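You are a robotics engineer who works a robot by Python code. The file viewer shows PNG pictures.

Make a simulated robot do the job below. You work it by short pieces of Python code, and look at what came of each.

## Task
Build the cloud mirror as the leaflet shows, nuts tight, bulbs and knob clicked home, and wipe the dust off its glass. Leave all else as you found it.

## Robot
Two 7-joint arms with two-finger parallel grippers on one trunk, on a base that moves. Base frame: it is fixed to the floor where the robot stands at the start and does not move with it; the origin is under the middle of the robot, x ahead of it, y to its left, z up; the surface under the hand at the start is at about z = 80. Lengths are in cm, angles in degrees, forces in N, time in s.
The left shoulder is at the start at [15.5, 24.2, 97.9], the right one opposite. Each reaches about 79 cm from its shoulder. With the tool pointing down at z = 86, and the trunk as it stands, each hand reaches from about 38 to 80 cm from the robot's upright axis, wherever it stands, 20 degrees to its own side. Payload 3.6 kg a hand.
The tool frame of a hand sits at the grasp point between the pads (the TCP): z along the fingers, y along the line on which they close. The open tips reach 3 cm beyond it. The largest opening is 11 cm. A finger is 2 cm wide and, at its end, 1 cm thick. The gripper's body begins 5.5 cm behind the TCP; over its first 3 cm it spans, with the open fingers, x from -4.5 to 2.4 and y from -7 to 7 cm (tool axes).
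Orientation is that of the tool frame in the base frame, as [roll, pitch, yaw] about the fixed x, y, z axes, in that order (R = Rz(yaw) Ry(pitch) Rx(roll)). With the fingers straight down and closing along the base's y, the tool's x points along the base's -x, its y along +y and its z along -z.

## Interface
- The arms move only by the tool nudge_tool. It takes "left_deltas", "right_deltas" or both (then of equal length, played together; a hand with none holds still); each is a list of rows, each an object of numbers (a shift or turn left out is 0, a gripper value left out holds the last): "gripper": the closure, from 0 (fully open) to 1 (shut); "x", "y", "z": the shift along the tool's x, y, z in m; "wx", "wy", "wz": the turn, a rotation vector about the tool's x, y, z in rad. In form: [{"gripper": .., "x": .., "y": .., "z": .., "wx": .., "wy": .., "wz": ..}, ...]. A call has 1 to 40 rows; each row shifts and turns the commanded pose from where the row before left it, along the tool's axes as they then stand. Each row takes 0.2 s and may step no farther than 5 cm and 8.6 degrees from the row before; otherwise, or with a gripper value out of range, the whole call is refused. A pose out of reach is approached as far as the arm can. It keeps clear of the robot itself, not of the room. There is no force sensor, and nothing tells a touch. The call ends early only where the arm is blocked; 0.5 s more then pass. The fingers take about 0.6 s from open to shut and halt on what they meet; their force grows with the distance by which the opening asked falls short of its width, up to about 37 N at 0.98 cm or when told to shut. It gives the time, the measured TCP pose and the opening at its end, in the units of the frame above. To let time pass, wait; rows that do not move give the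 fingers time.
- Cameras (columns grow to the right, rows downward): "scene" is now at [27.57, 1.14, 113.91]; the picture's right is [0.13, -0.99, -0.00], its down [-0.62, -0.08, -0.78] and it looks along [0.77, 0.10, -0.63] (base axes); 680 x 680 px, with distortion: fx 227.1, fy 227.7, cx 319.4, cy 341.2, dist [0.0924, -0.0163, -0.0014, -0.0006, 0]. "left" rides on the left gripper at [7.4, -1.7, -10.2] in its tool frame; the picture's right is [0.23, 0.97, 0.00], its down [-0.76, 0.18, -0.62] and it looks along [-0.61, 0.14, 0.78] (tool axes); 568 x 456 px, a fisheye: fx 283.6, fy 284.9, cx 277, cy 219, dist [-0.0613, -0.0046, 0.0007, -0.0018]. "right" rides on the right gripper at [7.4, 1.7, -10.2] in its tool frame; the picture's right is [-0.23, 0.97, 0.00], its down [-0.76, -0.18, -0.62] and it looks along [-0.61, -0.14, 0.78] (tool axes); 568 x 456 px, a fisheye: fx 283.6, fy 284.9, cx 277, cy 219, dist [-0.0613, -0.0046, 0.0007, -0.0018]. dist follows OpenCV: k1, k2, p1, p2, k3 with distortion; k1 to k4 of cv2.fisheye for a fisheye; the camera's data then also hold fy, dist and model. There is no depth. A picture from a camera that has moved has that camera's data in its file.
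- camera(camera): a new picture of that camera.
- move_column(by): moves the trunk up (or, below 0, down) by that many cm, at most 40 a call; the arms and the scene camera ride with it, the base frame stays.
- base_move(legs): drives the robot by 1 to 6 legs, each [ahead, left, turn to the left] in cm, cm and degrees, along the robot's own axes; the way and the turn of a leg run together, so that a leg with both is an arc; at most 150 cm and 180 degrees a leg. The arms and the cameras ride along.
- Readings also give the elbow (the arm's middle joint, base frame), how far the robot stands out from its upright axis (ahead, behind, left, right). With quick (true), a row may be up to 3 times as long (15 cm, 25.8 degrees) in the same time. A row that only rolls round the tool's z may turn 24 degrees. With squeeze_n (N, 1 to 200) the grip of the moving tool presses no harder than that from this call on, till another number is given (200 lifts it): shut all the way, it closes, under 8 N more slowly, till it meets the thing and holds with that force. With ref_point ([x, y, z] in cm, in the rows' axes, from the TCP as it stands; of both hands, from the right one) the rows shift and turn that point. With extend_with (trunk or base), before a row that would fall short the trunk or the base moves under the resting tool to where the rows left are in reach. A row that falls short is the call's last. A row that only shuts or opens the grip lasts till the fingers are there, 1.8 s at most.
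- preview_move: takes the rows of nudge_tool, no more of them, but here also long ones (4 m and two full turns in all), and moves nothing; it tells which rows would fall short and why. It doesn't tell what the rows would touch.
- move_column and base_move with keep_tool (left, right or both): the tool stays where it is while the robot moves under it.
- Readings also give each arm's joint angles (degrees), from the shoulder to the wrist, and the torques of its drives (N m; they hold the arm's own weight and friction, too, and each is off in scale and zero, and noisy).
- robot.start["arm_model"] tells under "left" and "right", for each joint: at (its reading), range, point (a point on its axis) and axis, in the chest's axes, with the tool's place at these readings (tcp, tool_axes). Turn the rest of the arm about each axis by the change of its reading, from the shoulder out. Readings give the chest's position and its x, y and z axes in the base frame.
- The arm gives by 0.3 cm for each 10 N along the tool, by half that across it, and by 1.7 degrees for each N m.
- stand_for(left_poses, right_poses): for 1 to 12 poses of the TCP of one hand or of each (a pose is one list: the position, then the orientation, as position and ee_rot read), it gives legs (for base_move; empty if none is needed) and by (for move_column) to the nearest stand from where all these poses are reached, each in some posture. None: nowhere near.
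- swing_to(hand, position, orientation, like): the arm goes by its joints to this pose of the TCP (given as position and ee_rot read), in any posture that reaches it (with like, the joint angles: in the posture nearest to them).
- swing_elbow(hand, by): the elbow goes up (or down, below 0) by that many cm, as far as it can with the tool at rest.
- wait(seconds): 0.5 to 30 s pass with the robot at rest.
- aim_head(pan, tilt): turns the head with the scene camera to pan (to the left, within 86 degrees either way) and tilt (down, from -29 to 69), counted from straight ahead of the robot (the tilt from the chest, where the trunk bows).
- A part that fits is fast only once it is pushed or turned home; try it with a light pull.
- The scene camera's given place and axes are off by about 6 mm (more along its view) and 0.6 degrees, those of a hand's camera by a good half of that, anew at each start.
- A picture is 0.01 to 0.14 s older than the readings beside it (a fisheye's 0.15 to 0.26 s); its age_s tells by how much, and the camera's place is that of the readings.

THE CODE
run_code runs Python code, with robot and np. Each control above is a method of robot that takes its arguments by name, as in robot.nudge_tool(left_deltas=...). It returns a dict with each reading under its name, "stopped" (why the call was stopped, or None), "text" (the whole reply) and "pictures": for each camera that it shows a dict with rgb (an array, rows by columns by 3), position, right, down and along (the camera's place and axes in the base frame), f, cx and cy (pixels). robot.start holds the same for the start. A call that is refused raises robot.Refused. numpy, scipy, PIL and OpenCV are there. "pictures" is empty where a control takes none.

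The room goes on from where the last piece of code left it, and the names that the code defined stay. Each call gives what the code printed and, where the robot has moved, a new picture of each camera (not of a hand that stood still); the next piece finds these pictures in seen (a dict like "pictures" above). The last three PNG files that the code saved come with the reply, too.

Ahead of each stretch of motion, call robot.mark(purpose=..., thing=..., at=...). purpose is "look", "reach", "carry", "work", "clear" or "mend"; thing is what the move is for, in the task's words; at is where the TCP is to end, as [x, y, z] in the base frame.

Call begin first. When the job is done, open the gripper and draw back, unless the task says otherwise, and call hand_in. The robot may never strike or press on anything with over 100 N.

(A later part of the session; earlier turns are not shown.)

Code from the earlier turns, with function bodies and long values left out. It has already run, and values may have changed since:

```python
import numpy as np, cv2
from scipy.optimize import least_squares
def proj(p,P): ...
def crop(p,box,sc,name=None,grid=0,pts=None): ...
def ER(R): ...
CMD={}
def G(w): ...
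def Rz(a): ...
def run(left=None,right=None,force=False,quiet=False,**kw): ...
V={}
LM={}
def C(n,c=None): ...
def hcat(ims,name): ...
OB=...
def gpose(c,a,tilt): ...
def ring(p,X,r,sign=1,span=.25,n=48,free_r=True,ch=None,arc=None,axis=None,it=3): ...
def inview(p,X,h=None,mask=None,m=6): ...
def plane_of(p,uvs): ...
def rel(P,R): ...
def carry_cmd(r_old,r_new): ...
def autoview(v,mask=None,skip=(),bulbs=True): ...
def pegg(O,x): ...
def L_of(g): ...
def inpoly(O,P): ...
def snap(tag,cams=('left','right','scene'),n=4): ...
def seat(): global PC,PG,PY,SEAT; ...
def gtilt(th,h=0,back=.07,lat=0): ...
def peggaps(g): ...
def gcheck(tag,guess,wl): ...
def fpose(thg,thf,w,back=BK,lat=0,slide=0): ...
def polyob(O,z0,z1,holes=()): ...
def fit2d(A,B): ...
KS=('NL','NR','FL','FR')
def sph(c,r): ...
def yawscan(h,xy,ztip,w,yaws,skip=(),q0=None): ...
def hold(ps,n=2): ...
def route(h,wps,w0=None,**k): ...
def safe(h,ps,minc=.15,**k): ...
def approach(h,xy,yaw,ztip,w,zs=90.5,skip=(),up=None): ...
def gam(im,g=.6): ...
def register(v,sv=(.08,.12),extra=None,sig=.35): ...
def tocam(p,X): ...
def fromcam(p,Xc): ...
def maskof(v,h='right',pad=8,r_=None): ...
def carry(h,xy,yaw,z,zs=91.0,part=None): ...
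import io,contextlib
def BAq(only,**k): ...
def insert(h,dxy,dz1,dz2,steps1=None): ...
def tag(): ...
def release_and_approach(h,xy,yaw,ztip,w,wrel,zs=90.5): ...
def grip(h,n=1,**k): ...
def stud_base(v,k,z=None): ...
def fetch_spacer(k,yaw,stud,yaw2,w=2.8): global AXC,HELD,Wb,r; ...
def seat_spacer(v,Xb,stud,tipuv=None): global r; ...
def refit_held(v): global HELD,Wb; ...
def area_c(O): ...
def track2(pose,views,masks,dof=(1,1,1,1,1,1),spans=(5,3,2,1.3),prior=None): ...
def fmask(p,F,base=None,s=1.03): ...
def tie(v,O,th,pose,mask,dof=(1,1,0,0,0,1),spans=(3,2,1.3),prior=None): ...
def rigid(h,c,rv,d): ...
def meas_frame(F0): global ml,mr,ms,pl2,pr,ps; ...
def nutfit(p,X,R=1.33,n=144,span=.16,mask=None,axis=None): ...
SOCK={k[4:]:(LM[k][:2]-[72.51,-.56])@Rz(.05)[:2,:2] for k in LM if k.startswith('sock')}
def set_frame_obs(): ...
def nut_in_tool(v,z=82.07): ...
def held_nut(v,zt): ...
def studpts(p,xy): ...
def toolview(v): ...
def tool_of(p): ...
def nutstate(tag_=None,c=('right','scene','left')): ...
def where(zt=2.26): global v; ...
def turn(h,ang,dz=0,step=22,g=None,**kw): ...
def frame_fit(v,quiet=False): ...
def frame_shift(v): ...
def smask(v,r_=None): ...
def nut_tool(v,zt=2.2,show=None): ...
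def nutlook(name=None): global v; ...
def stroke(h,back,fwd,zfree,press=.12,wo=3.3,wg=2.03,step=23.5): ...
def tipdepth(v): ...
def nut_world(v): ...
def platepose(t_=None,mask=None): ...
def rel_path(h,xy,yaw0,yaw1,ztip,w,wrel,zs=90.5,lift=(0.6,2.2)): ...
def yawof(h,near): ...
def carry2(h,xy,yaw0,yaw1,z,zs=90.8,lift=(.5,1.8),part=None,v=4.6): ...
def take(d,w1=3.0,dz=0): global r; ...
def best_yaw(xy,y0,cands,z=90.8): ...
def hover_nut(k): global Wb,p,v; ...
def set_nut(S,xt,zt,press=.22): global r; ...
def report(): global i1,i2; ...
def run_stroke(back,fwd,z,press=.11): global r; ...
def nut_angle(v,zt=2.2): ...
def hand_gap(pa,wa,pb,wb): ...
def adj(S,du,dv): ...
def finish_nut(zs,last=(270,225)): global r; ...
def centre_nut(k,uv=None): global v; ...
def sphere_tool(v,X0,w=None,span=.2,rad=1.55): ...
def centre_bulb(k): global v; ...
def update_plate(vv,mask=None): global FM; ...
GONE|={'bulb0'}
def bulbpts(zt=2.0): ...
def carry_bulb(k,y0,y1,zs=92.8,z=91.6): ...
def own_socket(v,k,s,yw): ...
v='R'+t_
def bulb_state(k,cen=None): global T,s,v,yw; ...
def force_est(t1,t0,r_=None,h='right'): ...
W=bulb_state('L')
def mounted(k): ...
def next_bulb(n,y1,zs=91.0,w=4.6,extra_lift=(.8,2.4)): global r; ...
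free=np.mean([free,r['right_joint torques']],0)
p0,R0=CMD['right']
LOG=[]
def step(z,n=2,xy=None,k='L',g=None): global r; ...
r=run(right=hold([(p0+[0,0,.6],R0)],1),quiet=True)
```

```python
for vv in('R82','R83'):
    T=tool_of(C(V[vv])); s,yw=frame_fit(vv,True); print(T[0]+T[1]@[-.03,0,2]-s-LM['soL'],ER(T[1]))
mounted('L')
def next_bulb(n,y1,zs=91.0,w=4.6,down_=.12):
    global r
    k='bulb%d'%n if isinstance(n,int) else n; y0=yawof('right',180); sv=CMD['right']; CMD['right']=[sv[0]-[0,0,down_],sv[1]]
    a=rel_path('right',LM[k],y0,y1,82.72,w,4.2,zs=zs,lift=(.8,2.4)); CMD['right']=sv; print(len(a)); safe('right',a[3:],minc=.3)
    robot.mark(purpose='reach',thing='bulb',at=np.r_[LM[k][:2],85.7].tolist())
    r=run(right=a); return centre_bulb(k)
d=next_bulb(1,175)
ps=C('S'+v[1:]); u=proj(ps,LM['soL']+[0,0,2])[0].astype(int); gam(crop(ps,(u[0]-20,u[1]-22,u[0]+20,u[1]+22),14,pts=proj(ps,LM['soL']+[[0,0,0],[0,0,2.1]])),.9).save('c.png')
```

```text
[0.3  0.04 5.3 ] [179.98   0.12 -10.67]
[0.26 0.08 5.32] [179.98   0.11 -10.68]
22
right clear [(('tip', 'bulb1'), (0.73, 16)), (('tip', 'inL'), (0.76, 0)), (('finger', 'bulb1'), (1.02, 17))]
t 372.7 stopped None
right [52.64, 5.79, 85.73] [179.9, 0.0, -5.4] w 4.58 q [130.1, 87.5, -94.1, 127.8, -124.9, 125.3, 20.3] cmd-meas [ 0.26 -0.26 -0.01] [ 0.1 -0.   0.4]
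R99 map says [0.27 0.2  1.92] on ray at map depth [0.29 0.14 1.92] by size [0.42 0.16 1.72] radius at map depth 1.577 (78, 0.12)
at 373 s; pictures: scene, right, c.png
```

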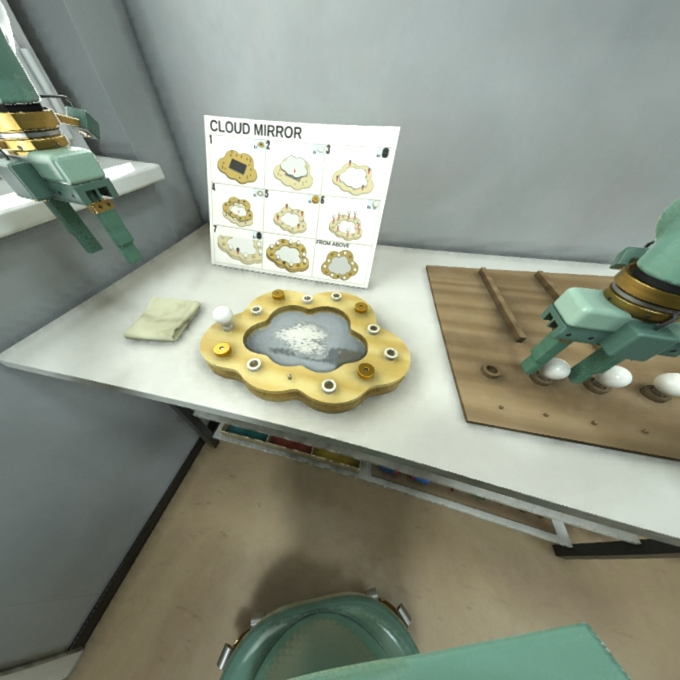

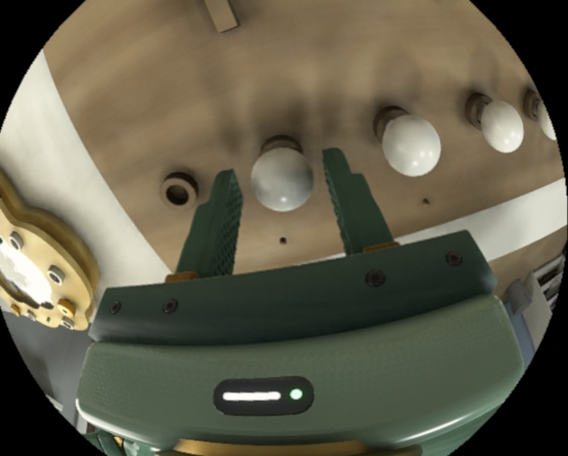

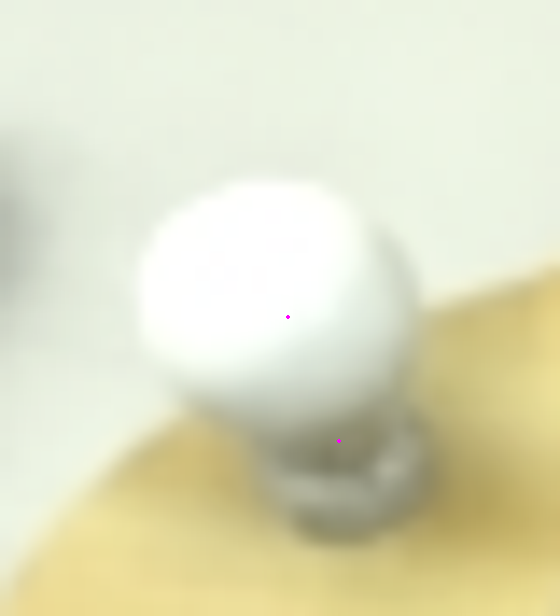

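```python
WB=2.35
def grip_bulb(n,d):
    global r,ZB
    p0,R0=CMD['right']; p1=p0+R0@[d[0]*.85,d[1]*.9,0]
    r=run(right=[(p1,R0,G(3.9)),(p1,R0,G(3.4)),(p1,R0,G(WB)),(p1,R0,G(WB)),(p1,R0,G(WB))],quiet=True)
    GONE.add('bulb%d'%n); OB.pop('bulb%d'%n,None)
    t_=tag(); snap(t_,('right',)); vv='R'+t_; o,dd,aa,q=sphere_tool(vv,[0,0,2]); zs=(o+dd*1.58/np.sin(aa))[2]
    ZB=[d[2],zs]; print('w',r['right_grip_width'],'depth by map %.2f, by size %.2f'%tuple(ZB),q); assert 2.8<r['right_grip_width']<3.1
def hover_bulb(k,y1):
    global r,v,T,s,yw,OFF,CB
    a=carry_bulb(k,yawof('right',180),y1); safe('right',a[2:],w=3,extra=bulbpts(),minc=.3)
    robot.mark(purpose='carry',thing='bulb',at=np.r_[LM['so'+k][:2],88.5].tolist())
    r=run(right=a,quiet=True); t_=tag(); snap(t_,('right','scene'),n=8); v='R'+t_
    T=tool_of(C(V[v])); s,yw=frame_fit(v); S=own_socket(v,k,s,yw); q=toolview(v)
    o,dd,aa,qq=sphere_tool(v,[0,0,2]); ZB.append((o+dd*1.58/np.sin(aa))[2]); zt=(2*ZB[0]+ZB[1]+ZB[2])/4; CB=o+dd*(zt-o[2])/dd[2]
    Xb,rb,qb=ring(q,CB+[0,0,2.83],.62,sign=-1,span=.2,arc=(-35,60),n=30,free_r=False)
    print('depths',np.round(ZB,2),'centre',CB,qq,'base',Xb,qb)
    if qb[1]>.02 or np.abs(Xb-CB)[:2].max()>.25: print('base fit poor'); Xb=CB+[0,0,2.83]
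    Xb=.75*Xb+.25*(CB+[0,0,2.83]); OFF=T[0]+T[1]@(Xb-[.05,0,0])-S; print('base - socket',OFF,'tool',ER(T[1]),'q',r['right_joint angles'])
    t=np.radians(np.arange(0,360,15)); U=np.c_[np.cos(t),np.sin(t),0*t]
    pts=np.vstack([proj(q,Xb+.62*U),proj(C(V[v]),S+.69*U)]); hcat([gam(crop(q,(258,122,306,170),12,pts=x),.7) for x in(None,pts)],'a.png')
grip_bulb(1,d); hover_bulb('LT',175)
```

```text
w 3.0 depth by map 1.92, by size 1.89 (57, 0.16)
right clear [(('held', 'hold1'), (1.67, 0)), (('held', 'sockLT'), (2.2, 15)), (('held', 'frame'), (2.95, 15))]
R101 sockets ['LT', 'TL'] shift [ 0.01  0.21  0.04 -0.03] res 0.025
socket by others [57.49 54.82 84.33] bore [-0.   -0.01  0.  ] (48, 0.006) rim [0.   0.01 0.  ] (48, 0.006)
depths [1.92 1.89 1.84] centre [0.02 0.01 1.89] (46, 0.18) base [0.05 0.01 4.72] (30, 0.008)
base - socket [0.21 0.03 2.52] tool [179.75   0.09  -5.38] q [126.8, -10.1, -89.2, 45.7, -120.7, 122.6, 37.5]
at 378 s; pictures: scene, right, a.png
```

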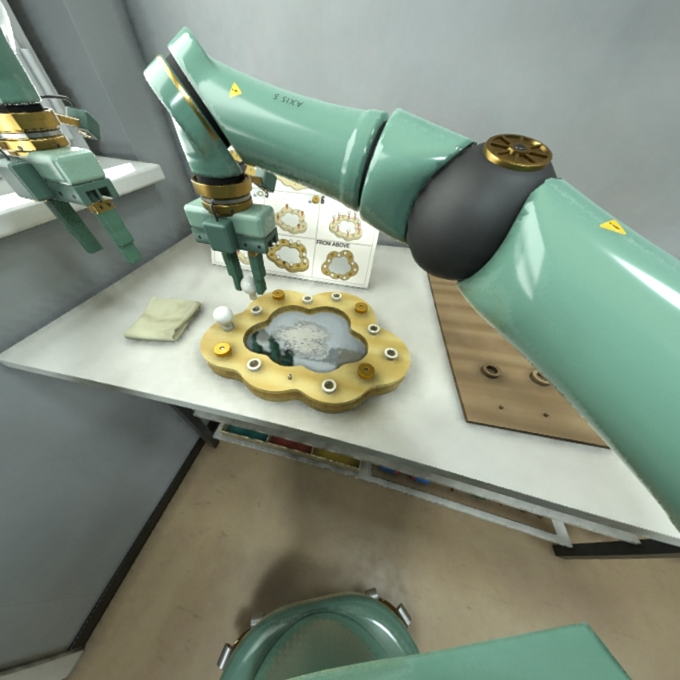

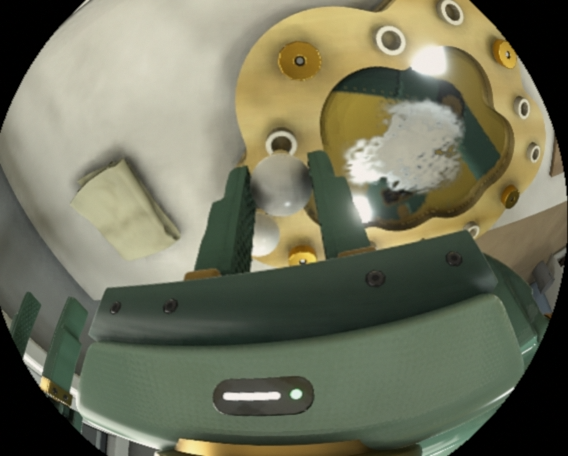

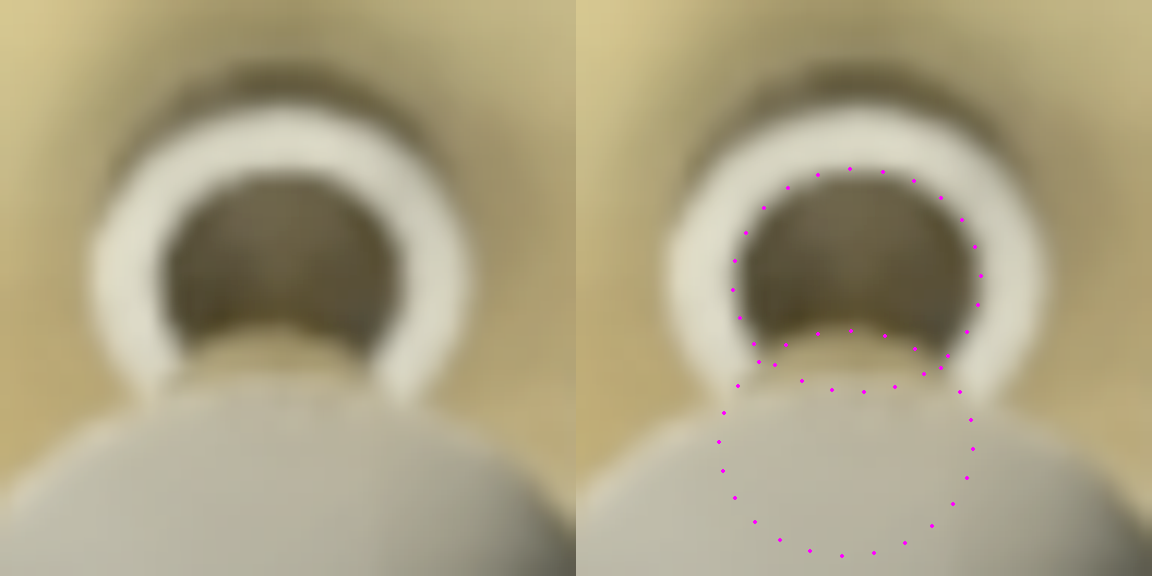

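```python
def state(k):
    b=io.StringIO()
    with contextlib.redirect_stdout(b):
        t_=tag(); snap(t_,('right','scene')); vv='R'+t_; T_=tool_of(C(V[vv])); s_,_=frame_fit(vv)
        o,dd,aa,qq=sphere_tool(vv,CB); c=o+dd*(CB[0]-o[0])/dd[0]
    global v; v=vv
    return T_[0]+T_[1]@c-s_-LM['so'+k],c,b.getvalue().split('shift')[0].strip()
def seat_bulb(k,kz=25.):
    global r,free
    p0,R0=CMD['right']; th=r['right_joint torques']; dz=-(OFF[2]+.25)
    r=run(right=hold([(p0+np.r_[-OFF[:2],dz*x],R0) for x in(.2,.5,.72,.87,1)],1),quiet=True)
    F=force_est(r['right_joint torques'],th)[0]; W,c,nm=state(k); print('entered',W,c,'F against hover',F.round(1),nm)
    if F[2]<-4.5 or W[2]>2.75: print('BLOCKED'); return False
    free=r['right_joint torques']; robot.mark(purpose='work',thing='bulb',at=np.r_[LM['so'+k][:2],88.3].tolist())
    p1=CMD['right'][0]; go=W[2]-2.2+.55
    r=run(right=hold([(p1-[0,0,go*x],R0) for x in(.45,.8,1)],1),quiet=True)
    F=force_est(r['right_joint torques'],free)[0]; W1,c,nm=state(k); print('pressed',W1,c,'F',F.round(1))
    if F[2]>-9:
        p1=CMD['right'][0]; r=run(right=hold([(p1-[0,0,(13+F[2])/kz],R0)],1),quiet=True); F=force_est(r['right_joint torques'],free)[0]; W1,c,nm=state(k); print('pressed',W1,c,'F',F.round(1))
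    p2=CMD['right'][0]; up=(2.8-F[2])/(kz+2)
    r=run(right=hold([(p2+[0,0,up*x],R0) for x in(.6,1)],1),quiet=True)
    F2=force_est(r['right_joint torques'],free)[0]; W2,c,nm=state(k); print('pulled',W2,c,'F',F2.round(1),'stiffness %.1f'%((F2[2]-F[2])/up))
    if F2[2]<2.3 and W2[2]<W1[2]+.05:
        p3=CMD['right'][0]; r=run(right=hold([(p3+[0,0,min(.2,(3.5-F2[2])/kz)],R0)],1),quiet=True); F2=force_est(r['right_joint torques'],free)[0]; W2,c,nm=state(k); print('pulled',W2,c,'F',F2.round(1))
    return F2[2]>2.2 and W2[2]<W1[2]+.06
ok=seat_bulb('LT'); print(ok)
```

```text
entered [0.04 0.04 2.52] [0.02 0.02 1.9 ] F against hover [-0.8  1.8  1.1] R102 sockets ['TL']
pressed [ 0.05 -0.02  2.25] [0.02 0.01 1.88] F [ -1.5   0.4 -13. ]
pulled [ 0.05 -0.06  2.14] [0.02 0.01 1.89] F [ 0.1  2.8 -0.8] stiffness 20.8
pulled [ 0.05 -0.06  2.14] [0.02 0.01 1.89] F [0.1 1.4 5.6]
True
at 382 s; pictures: scene, right
```

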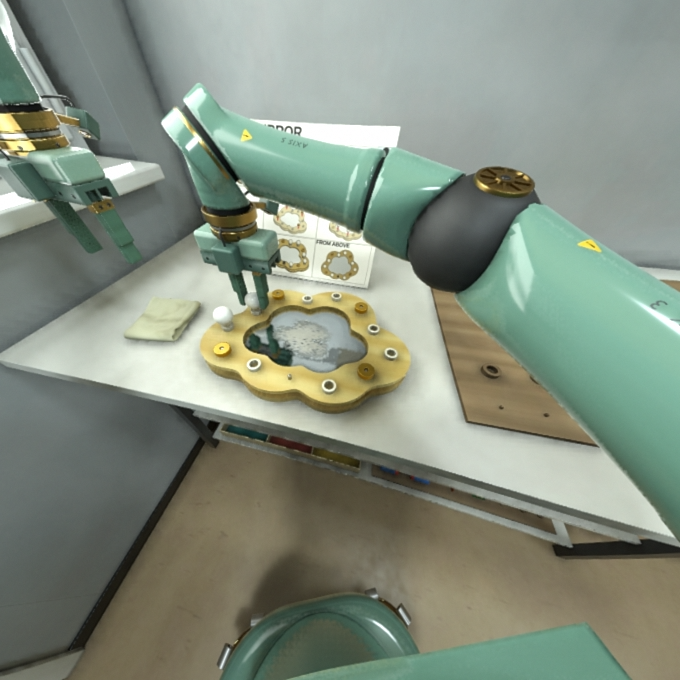

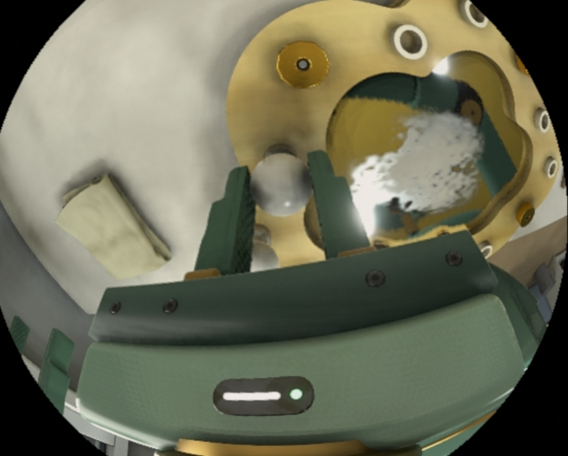

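```python
mounted('LT'); d=next_bulb(2,175,down_=.18)
assert np.abs(d[:2]).max()<.6
grip_bulb(2,d); hover_bulb('NL',175)
```

```text
23
right clear [(('tip', 'bulb2'), (0.73, 16)), (('tip', 'inLT'), (0.88, 0)), (('finger', 'bulb2'), (1.02, 18))]
t 386.9 stopped None
right [52.56, -1.3, 85.78] [179.9, -0.2, -5.3] w 4.57 q [133.9, 97.6, -94.9, 123.8, -132.4, 133.2, 1.2] cmd-meas [ 0.35 -0.17 -0.06] [0.1 0.2 0.3]
R106 map says [0.34 0.07 2.04] on ray at map depth [0.5  0.13 2.04] by size [0.59 0.14 1.87] radius at map depth 1.571 (86, 0.16)
w 2.99 depth by map 2.04, by size 2.04 (59, 0.15)
right clear [(('held', 'hold2'), (1.67, 0)), (('held', 'sockNL'), (2.2, 15)), (('held', 'frame'), (2.95, 15))]
R108 sockets ['NL', 'NR'] shift [ 0.07  0.13 -0.08  0.03] res 0.05
socket by others [44.94 50.36 84.21] bore [ 0. -0.  0.] (48, 0.006) rim [-0. -0.  0.] (48, 0.007)
depths [2.04 2.04 1.81] centre [0.15 0.02 1.98] (44, 0.48) base [0.11 0.01 4.81] (30, 0.008)
base - socket [0.19 0.16 2.51] tool [179.82  -0.02  -5.41] q [125.2, 1.5, -81.5, 88.4, -119.7, 123.1, 69.4]
at 393 s; pictures: scene, right, a.png
```

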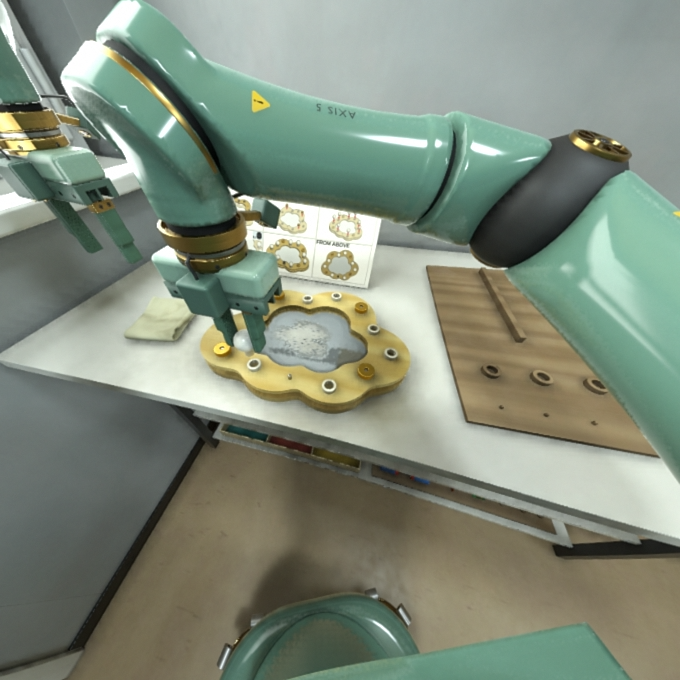

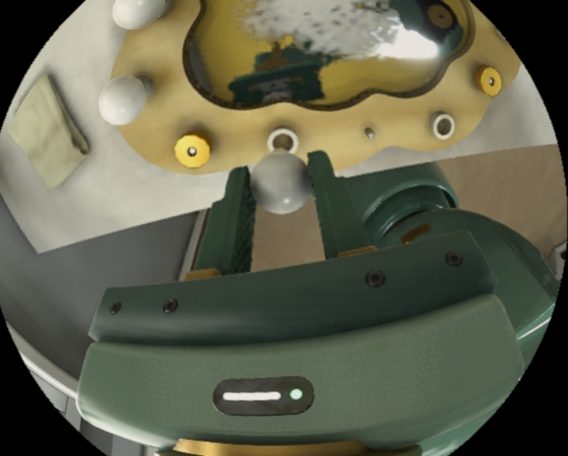

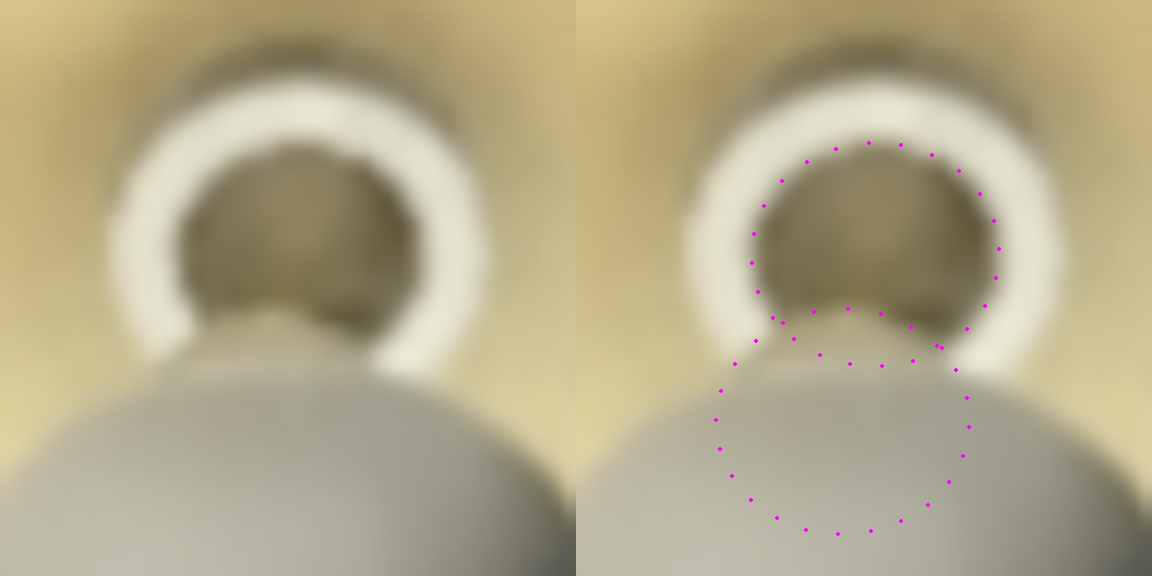

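```python
_ff=frame_fit
def frame_fit(v,quiet=False):
    p=C(V[v]); m=maskof(v,pad=6); A=[];B=[];Rr=[];Sg=[]; c=tool_of(p)[0]
    ok=lambda X:inview(p,X,mask=m,m=20) and (p['position'][2]-X[2])/np.linalg.norm(X-p['position'])>.55 and np.linalg.norm(proj(p,X)[0]-[281,180])>45
    for k in SOCK:
        X=LM['so'+k]
        if 'so'+k in GONE or not ok(X): continue
        Xs,rs,q=ring(p,X,.69,span=.3); Xs,rs,q=ring(p,Xs,.69,span=.12); Xo,ro,qo=ring(p,Xs,1.045,sign=-1,span=.12,ch=lambda im:im[...,2])
        if q[1]<.02 and qo[1]<.02 and abs(rs-.69)<.05: A.append(X); B.append(proj(p,(Xs+Xo)/2)[0]); Rr.append(k); Sg.append(.25)
    for k in KS:
        X=np.r_[LM['st'+k][:2],84.69]
        if not ok(X): continue
        Xn,R_,an,am,e=nutfit(p,X,1.26)
        if e<.03 and abs(R_-1.26)<.07: A.append(X); B.append(proj(p,Xn)[0]); Rr.append('nut'+k); Sg.append(.9)
    if not A: print('no marks'); return np.zeros(3),0
    A=np.array(A); B=np.array(B); Sg=np.array(Sg)[:,None]
    s=least_squares(lambda d:np.r_[((proj(p,(A-c)@Rz(d[3]).T+c+d[:3])-B)/Sg).ravel(),(d-[0,0,-.07,0])/[.5,.5,.1,.3]],np.zeros(4))
    if not quiet: print(v,'marks',Rr,'shift',s.x,'res',np.abs(s.fun[:-4]).max().round(1))
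    return s.x[:3],s.x[3]
OFF=OFF-[.03,0,0]; CB=CB+[-.035,0,.06]; OFF[2]-=.06
ok=seat_bulb('NL',23.); print(ok)
```

```text
entered [ 0.11 -0.01  2.68] [0.12 0.02 1.95] F against hover [-2.5  2.1 -0.4] R109 marks ['NR']
pressed [ 0.1  -0.1   2.31] [0.12 0.01 1.95] F [ -1.9  -0.5 -18.4]
pulled [ 0.11 -0.07  2.31] [0.12 0.02 1.95] F [ 0.2 -0.2  0.5] stiffness 22.2
pulled [ 0.12 -0.06  2.32] [0.12 0.02 1.95] F [0.3 0.2 6. ]
True
at 396 s; pictures: scene, right
```

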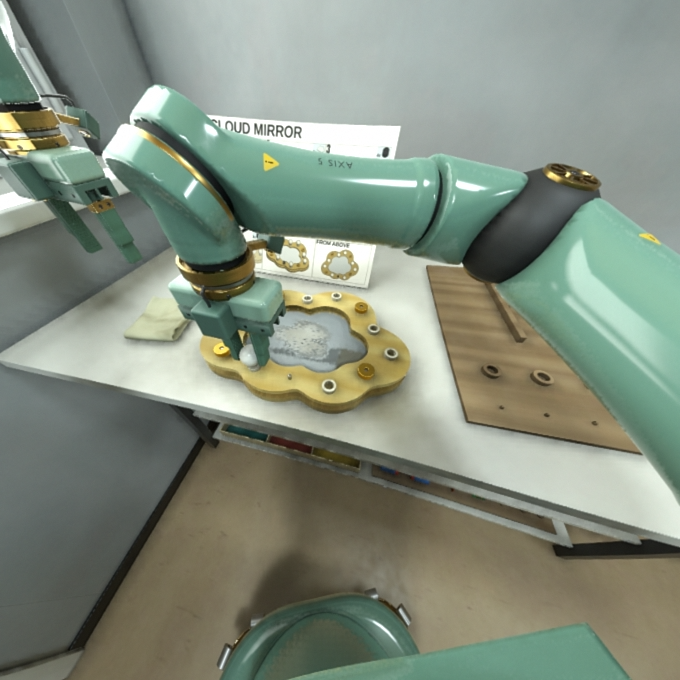

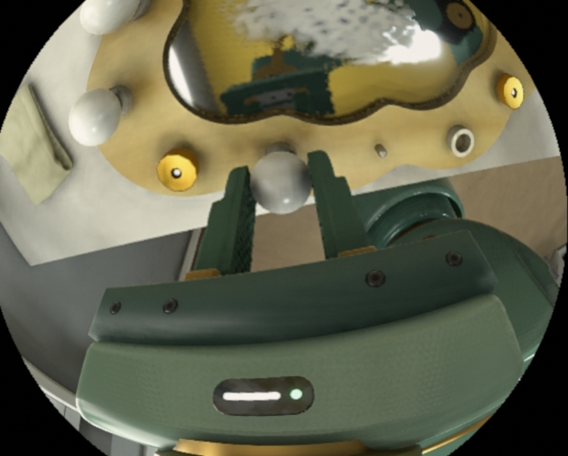

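```python
print(state('NL'))
def seat_bulb(k,kz=23.):
    global r,free
    p0,R0=CMD['right']; th=r['right_joint torques']; dz=-(OFF[2]+.28)
    r=run(right=hold([(p0+np.r_[-OFF[:2],dz*x],R0) for x in(.2,.5,.72,.87,1)],1),quiet=True)
    F=force_est(r['right_joint torques'],th)[0]; W,c,nm=state(k); print('entered',W,c,'F against hover',F.round(1),nm)
    if F[2]<-4.5 or W[2]>2.8: print('BLOCKED'); return False
    free=r['right_joint torques']; robot.mark(purpose='work',thing='bulb',at=np.r_[LM['so'+k][:2],88.3].tolist())
    p1=CMD['right'][0]; go=.33+.58
    r=run(right=hold([(p1-[0,0,go*x],R0) for x in(.45,.8,1)],1),quiet=True)
    F=force_est(r['right_joint torques'],free)[0]; W1,c,nm=state(k); print('pressed',W1,c,'F',F.round(1))
    if F[2]>-9.5:
        p1=CMD['right'][0]; r=run(right=hold([(p1-[0,0,(14+F[2])/kz],R0)],1),quiet=True); F=force_est(r['right_joint torques'],free)[0]; W1,c,nm=state(k); print('pressed',W1,c,'F',F.round(1))
    p2=CMD['right'][0]; up=(3.2-F[2])/(kz+1)
    r=run(right=hold([(p2+[0,0,up*x],R0) for x in(.6,1)],2),quiet=True)
    F2=force_est(r['right_joint torques'],free)[0]; W2,c,nm=state(k); print('pulled',W2,c,'F',F2.round(1),'stiffness %.1f'%((F2[2]-F[2])/up))
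    if F2[2]<2.5 and W2[2]<W1[2]+.08:
        p3=CMD['right'][0]; r=run(right=hold([(p3+[0,0,min(.15,(3.5-F2[2])/30)],R0)],1),quiet=True); F2=force_est(r['right_joint torques'],free)[0]; W2,c,nm=state(k); print('pulled',W2,c,'F',F2.round(1))
    return F2[2]>2.3 and W2[2]<W1[2]+.08
def next_bulb(n,y1,zs=91.0,w=4.7,down_=.15,pre=(.35,-.15)):
    global r
    k='bulb%d'%n; y0=yawof('right',180); sv=CMD['right']; CMD['right']=[sv[0]-[0,0,down_],sv[1]]
    a=rel_path('right',LM[k][:2]+pre,y0,y1,82.72,w,4.2,zs=zs,lift=(.8,2.4)); CMD['right']=sv; print(len(a)); safe('right',a[3:],minc=.3)
    robot.mark(purpose='reach',thing='bulb',at=np.r_[LM[k][:2],85.7].tolist())
    r=run(right=a); return centre_bulb(k)
def hover_bulb(k,y1,pre=(-.17,-.08)):
    global r,v,T,s,yw,OFF,CB
    sv=LM['so'+k].copy(); LM['so'+k]=sv+np.r_[pre,0]; a=carry_bulb(k,yawof('right',180),y1); LM['so'+k]=sv; safe('right',a[2:],w=3,extra=bulbpts(),minc=.3)
    robot.mark(purpose='carry',thing='bulb',at=np.r_[LM['so'+k][:2],88.5].tolist())
    r=run(right=a,quiet=True); t_=tag(); snap(t_,('right','scene'),n=8); v='R'+t_
    T=tool_of(C(V[v])); s,yw=frame_fit(v); S=own_socket(v,k,s,yw); q=toolview(v)
    o,dd,aa,qq=sphere_tool(v,[0,0,2]); ZB.append((o+dd*1.58/np.sin(aa))[2]); wt=np.array([2,1.5,1 if qq[1]<.25 else 0]); zt=wt@ZB/wt.sum(); CB=o+dd*(zt-o[2])/dd[2]
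    Xb,rb,qb=ring(q,CB+[0,0,2.83],.62,sign=-1,span=.2,arc=(-35,60),n=30,free_r=False)
    print('depths',np.round(ZB,2),'centre',CB,qq,'base',Xb,qb)
    if qb[1]>.02 or np.abs(Xb-CB)[:2].max()>.25: print('base fit poor'); Xb=CB+[0,0,2.83]
    Xb=.75*Xb+.25*(CB+[0,0,2.83]); OFF=T[0]+T[1]@(Xb-[.05,0,0])-S; print('base - socket',OFF,'tool',ER(T[1]),'q',r['right_joint angles'])
    t=np.radians(np.arange(0,360,15)); U=np.c_[np.cos(t),np.sin(t),0*t]
    pts=np.vstack([proj(q,Xb+.62*U),proj(C(V[v]),S+.69*U)]); hcat([gam(crop(q,(258,122,306,170),12,pts=x),.7) for x in(None,pts)],'a.png')
mounted('NL'); d=next_bulb(3,175,down_=.2)
assert np.abs(d[:2]).max()<.6
grip_bulb(3,d); hover_bulb('TL',175)
```

```text
(array([ 0.12, -0.06,  2.32]), array([0.12, 0.02, 1.95]), "R113 marks ['NR', 'nutNL']")
23
right clear [(('tip', 'bulb3'), (0.66, 16)), (('tip', 'inNL'), (0.85, 0)), (('finger', 'bulb3'), (0.97, 19))]
t 401.2 stopped None
right [52.81, -8.42, 85.85] [179.9, 0.0, -5.4] w 4.66 q [121.4, 103.8, -84.5, 115.0, -133.7, 131.3, -13.0] cmd-meas [ 0.45 -0.21 -0.13] [ 0.1 -0.   0.4]
R114 map says [-0.1  -0.01  2.05] on ray at map depth [ 0.14 -0.01  2.05] by size [0.29 0.02 1.79] radius at map depth 1.584 (76, 0.15)
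w 3.01 depth by map 2.05, by size 1.89 (51, 0.12)
right clear [(('held', 'hold3'), (1.67, 0)), (('held', 'sockTL'), (2.2, 16)), (('held', 'frame'), (2.95, 16))]
R116 marks ['TR', 'RT', 'nutFL', 'nutFR'] shift [ 0.    0.12 -0.02  0.01] res 1.1
socket by others [62.84 45.7  84.27] bore [ 0.02 -0.02  0.  ] (48, 0.006) rim [ 0.02 -0.02  0.  ] (48, 0.006)
depths [2.05 1.89 1.92] centre [-0.   -0.01  1.97] (51, 0.18) base [ 0.1  -0.13  4.8 ] (25, 0.039)
base fit poor
base - socket [-0.26  0.11  2.34] tool [179.83   0.14  -5.4 ] q [121.9, 7.0, -80.9, 61.2, -133.7, 130.6, 31.2]
at 407 s; pictures: scene, right, a.png
```

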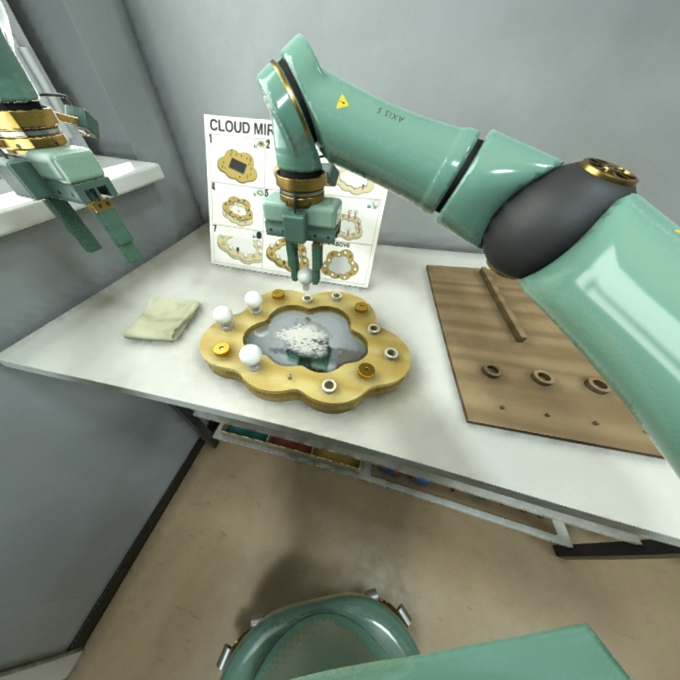

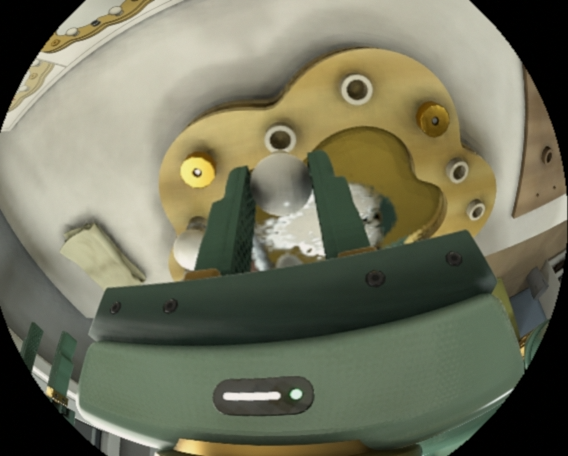

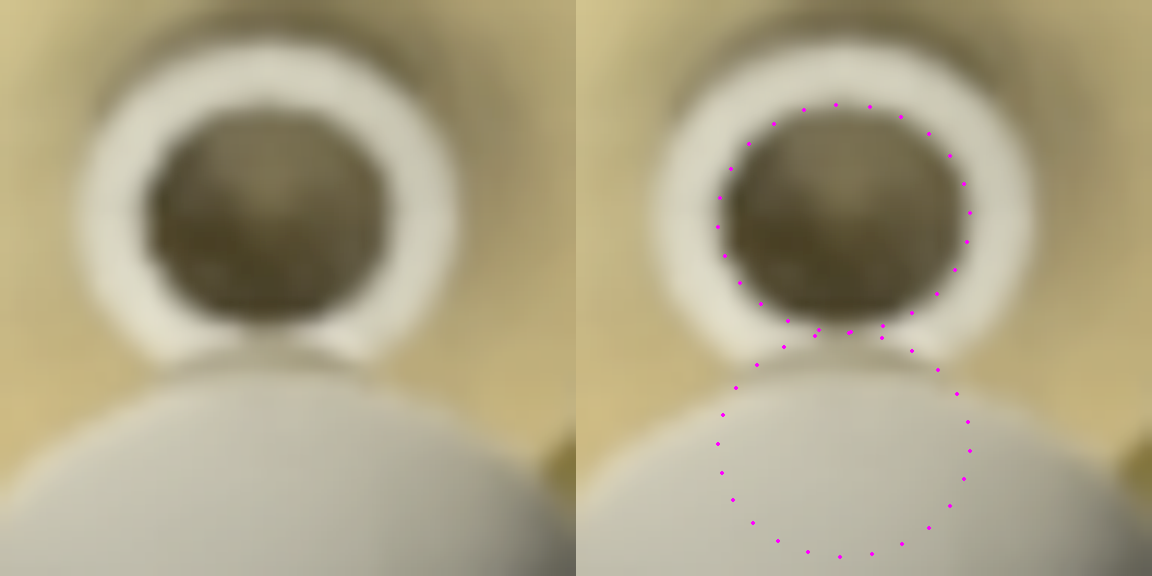

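```python
ok=seat_bulb('TL'); print(ok)
```

```text
entered [ 0.1  -0.1   2.77] [-0.   -0.01  1.97] F against hover [ 0.8 -1.2 -0.2] R117 marks ['TR', 'RT', 'nutFL', 'nutFR']
pressed [ 0.07 -0.04  2.21] [-0.    0.01  1.96] F [  0.4   0.4 -10.4]
pulled [ 0.07 -0.04  2.18] [-0.    0.    1.96] F [1.5 0.8 1.6] stiffness 21.1
pulled [ 0.07 -0.03  2.18] [-0.   -0.    1.96] F [1.6 1.  1.9]
False
at 410 s; pictures: scene, right
```

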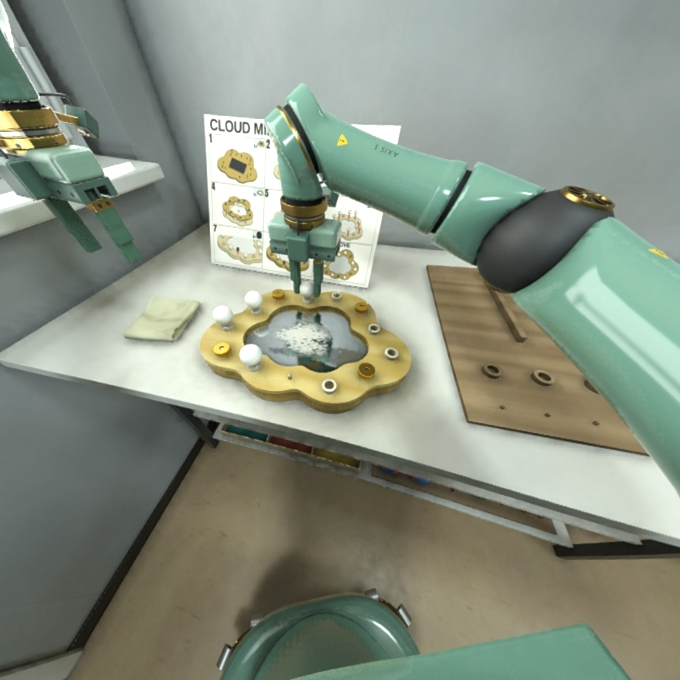

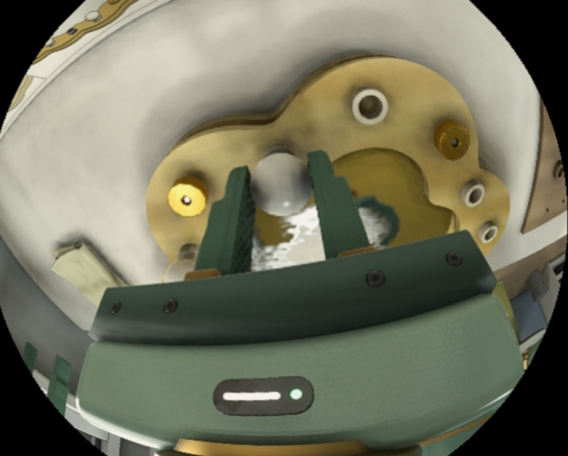

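```python
def pull_more(k,dz):
    global r
    p3,R0=CMD['right']; r=run(right=hold([(p3+[0,0,dz],R0)],1),quiet=True); F2=force_est(r['right_joint torques'],free)[0]; W2,c,nm=state(k); print('pulled',W2,c,'F',F2.round(1))
pull_more('TL',.1)
```

```text
pulled [ 0.07 -0.03  2.19] [-0.   -0.    1.96] F [1.5 0.4 4.3]
at 411 s; pictures: scene
```

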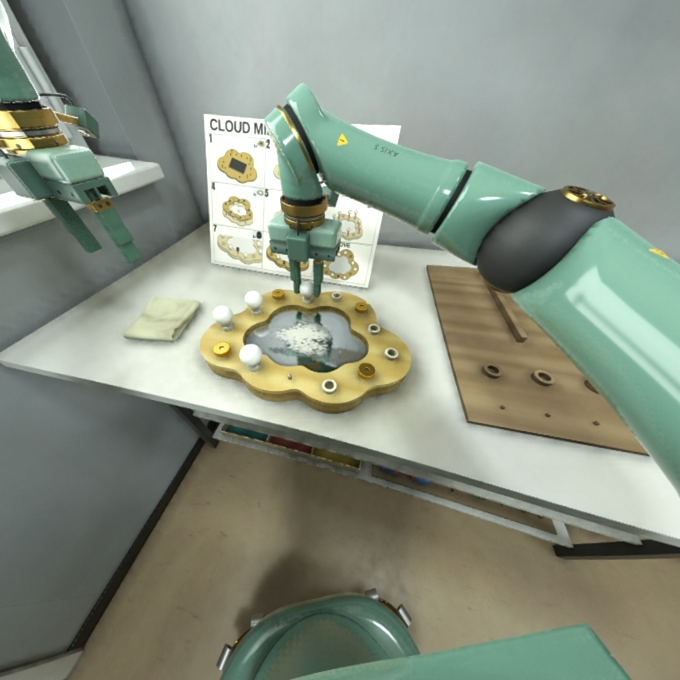

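```python
mounted('TL'); d=next_bulb(4,172,down_=.17,pre=(.42,-.15))
assert np.abs(d[:2]).max()<.6
grip_bulb(4,d); hover_bulb('TR',172,pre=(.05,-.12))
```

```text
24
right clear [(('tip', 'bulb4'), (0.69, 17)), (('tip', 'inTL'), (0.83, 0)), (('finger', 'bulb4'), (1.0, 20))]
t 415.9 stopped None
right [52.94, -15.32, 85.75] [179.9, 0.1, -8.3] w 4.68 q [111.7, 108.1, -76.5, 104.9, -132.4, 128.2, -22.5] cmd-meas [ 0.4  -0.32 -0.03] [ 0.1 -0.1  0.3]
R122 map says [0.05 0.2  2.01] on ray at map depth [0.   0.01 2.01] by size [0.2  0.05 1.69] radius at map depth 1.591 (70, 0.14)
w 2.98 depth by map 2.01, by size 1.85 (56, 0.13)
right clear [(('held', 'hold4'), (1.67, 0)), (('held', 'sockTR'), (2.2, 16)), (('tip', 'inTL'), (2.54, 16))]
R124 marks ['RT', 'nutFL', 'nutFR'] shift [-0.02  0.13 -0.01 -0.03] res 1.0
socket by others [64.84 39.93 84.28] bore [-0.01  0.01  0.  ] (48, 0.006) rim [-0.01  0.02  0.  ] (48, 0.008)
depths [2.01 1.85 1.82] centre [0.05 0.   1.91] (50, 0.11) base [0.08 0.01 4.74] (30, 0.008)
base - socket [ 0.1  -0.05  2.49] tool [179.88  -0.11  -8.26] q [121.0, 16.9, -79.6, 68.5, -135.8, 132.9, 30.0]
at 422 s; pictures: scene, right, a.png
```

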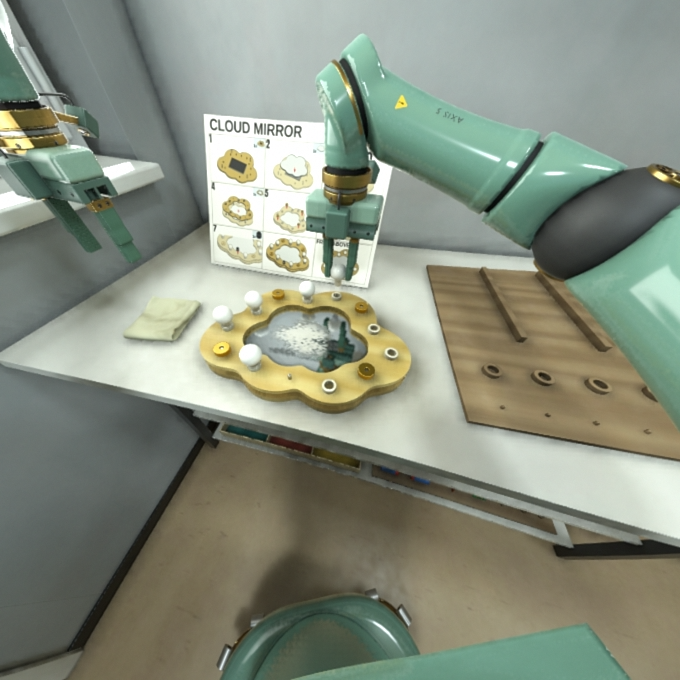

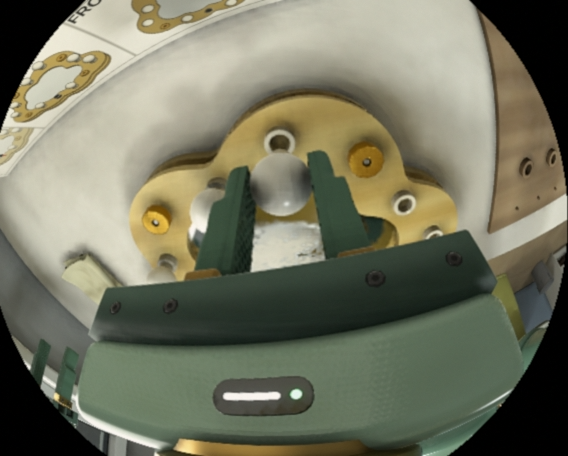

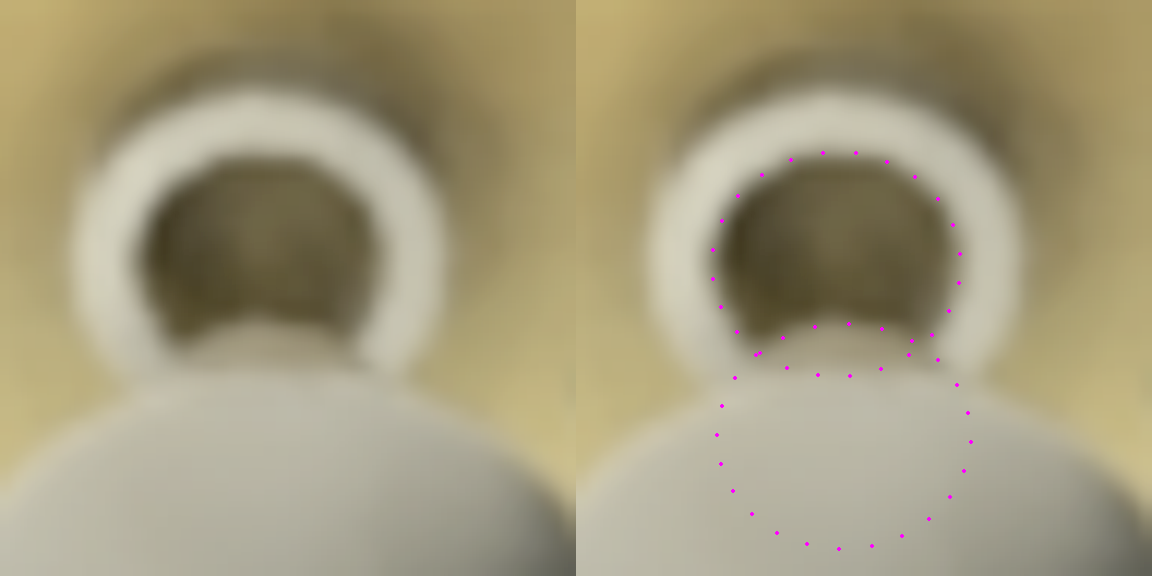

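```python
ok=seat_bulb('TR',20.); print(ok)
```

```text
entered [0.11 0.07 2.55] [0.05 0.01 1.91] F against hover [-0.3  2.3  0.8] R125 marks ['nutFL', 'nutFR']
pressed [0.08 0.05 2.16] [0.05 0.01 1.91] F [  0.4   0.5 -13.9]
pulled [0.06 0.04 2.14] [0.05 0.01 1.91] F [-0.1 -1.6  5. ] stiffness 23.2
True
at 425 s; pictures: scene, right
```

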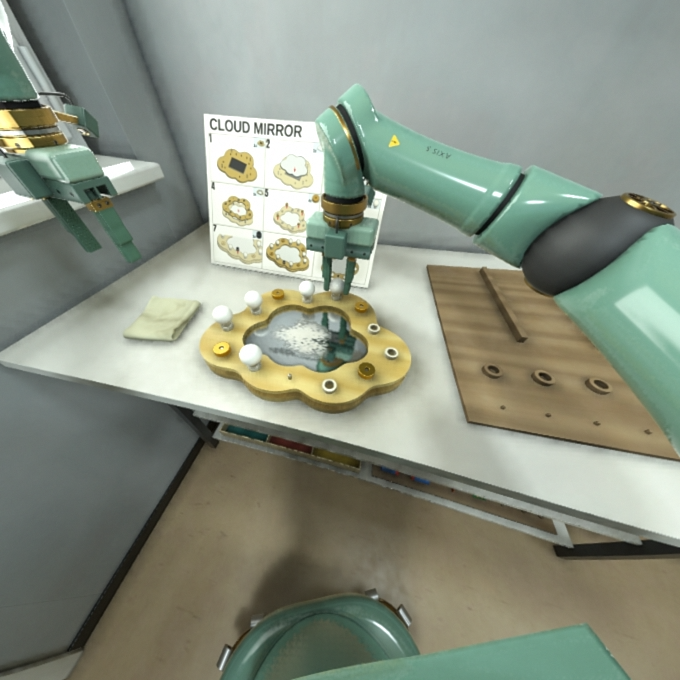

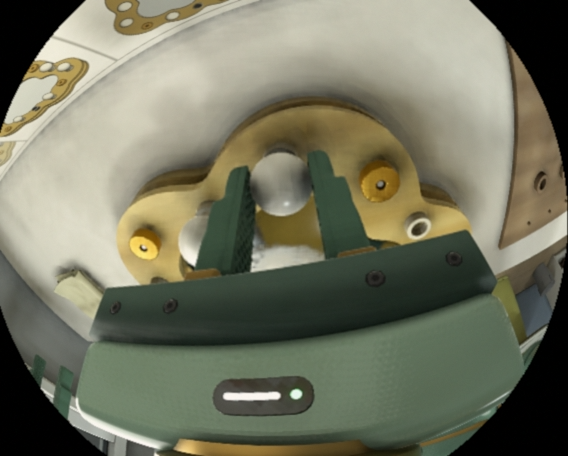

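```python
print(state('TR')); mounted('TR'); d=next_bulb(5,172,down_=.2,pre=(.42,-.18))
assert np.abs(d[:2]).max()<.6
grip_bulb(5,d); hover_bulb('NR',172,pre=(-.1,-.12))
```

```text
(array([0.06, 0.05, 2.14]), array([0.05, 0.01, 1.91]), "R128 marks ['nutFL', 'nutFR']")
24
right clear [(('tip', 'bulb5'), (0.66, 17)), (('tip', 'inTR'), (0.86, 0)), (('finger', 'bulb5'), (0.97, 20))]
t 429.8 stopped None
right [53.04, -22.36, 85.72] [180.0, 0.1, -8.7] w 4.7 q [108.4, 108.3, -75.5, 91.1, -133.1, 126.1, -35.0] cmd-meas [ 0.32 -0.3   0.  ] [-0.  -0.1  0.7]
R129 map says [-0.13  0.07  1.96] on ray at map depth [0.07 0.03 1.96] by size [0.23 0.06 1.69] radius at map depth 1.585 (72, 0.13)
w 2.96 depth by map 1.96, by size 1.85 (53, 0.13)
right clear [(('held', 'hold5'), (1.67, 0)), (('held', 'sockNR'), (2.2, 17)), (('held', 'frame'), (2.95, 17))]
R131 marks ['nutNL', 'nutNR'] shift [ 0.06  0.07 -0.06 -0.08] res 0.2
socket by others [43.19 38.17 84.23] bore [0.08 0.02 0.  ] (48, 0.005) rim [0.07 0.02 0.  ] (48, 0.009)
depths [1.96 1.85 1.8 ] centre [0.04 0.03 1.91] (25, 0.71) base [-0.01  0.38  4.74] (23, 0.039)
base fit poor
base - socket [-0.09  0.08  2.5 ] tool [179.89   0.21  -8.7 ] q [115.9, 19.6, -68.2, 116.9, -129.5, 139.4, 73.4]
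at 436 s; pictures: scene, right, a.png
```

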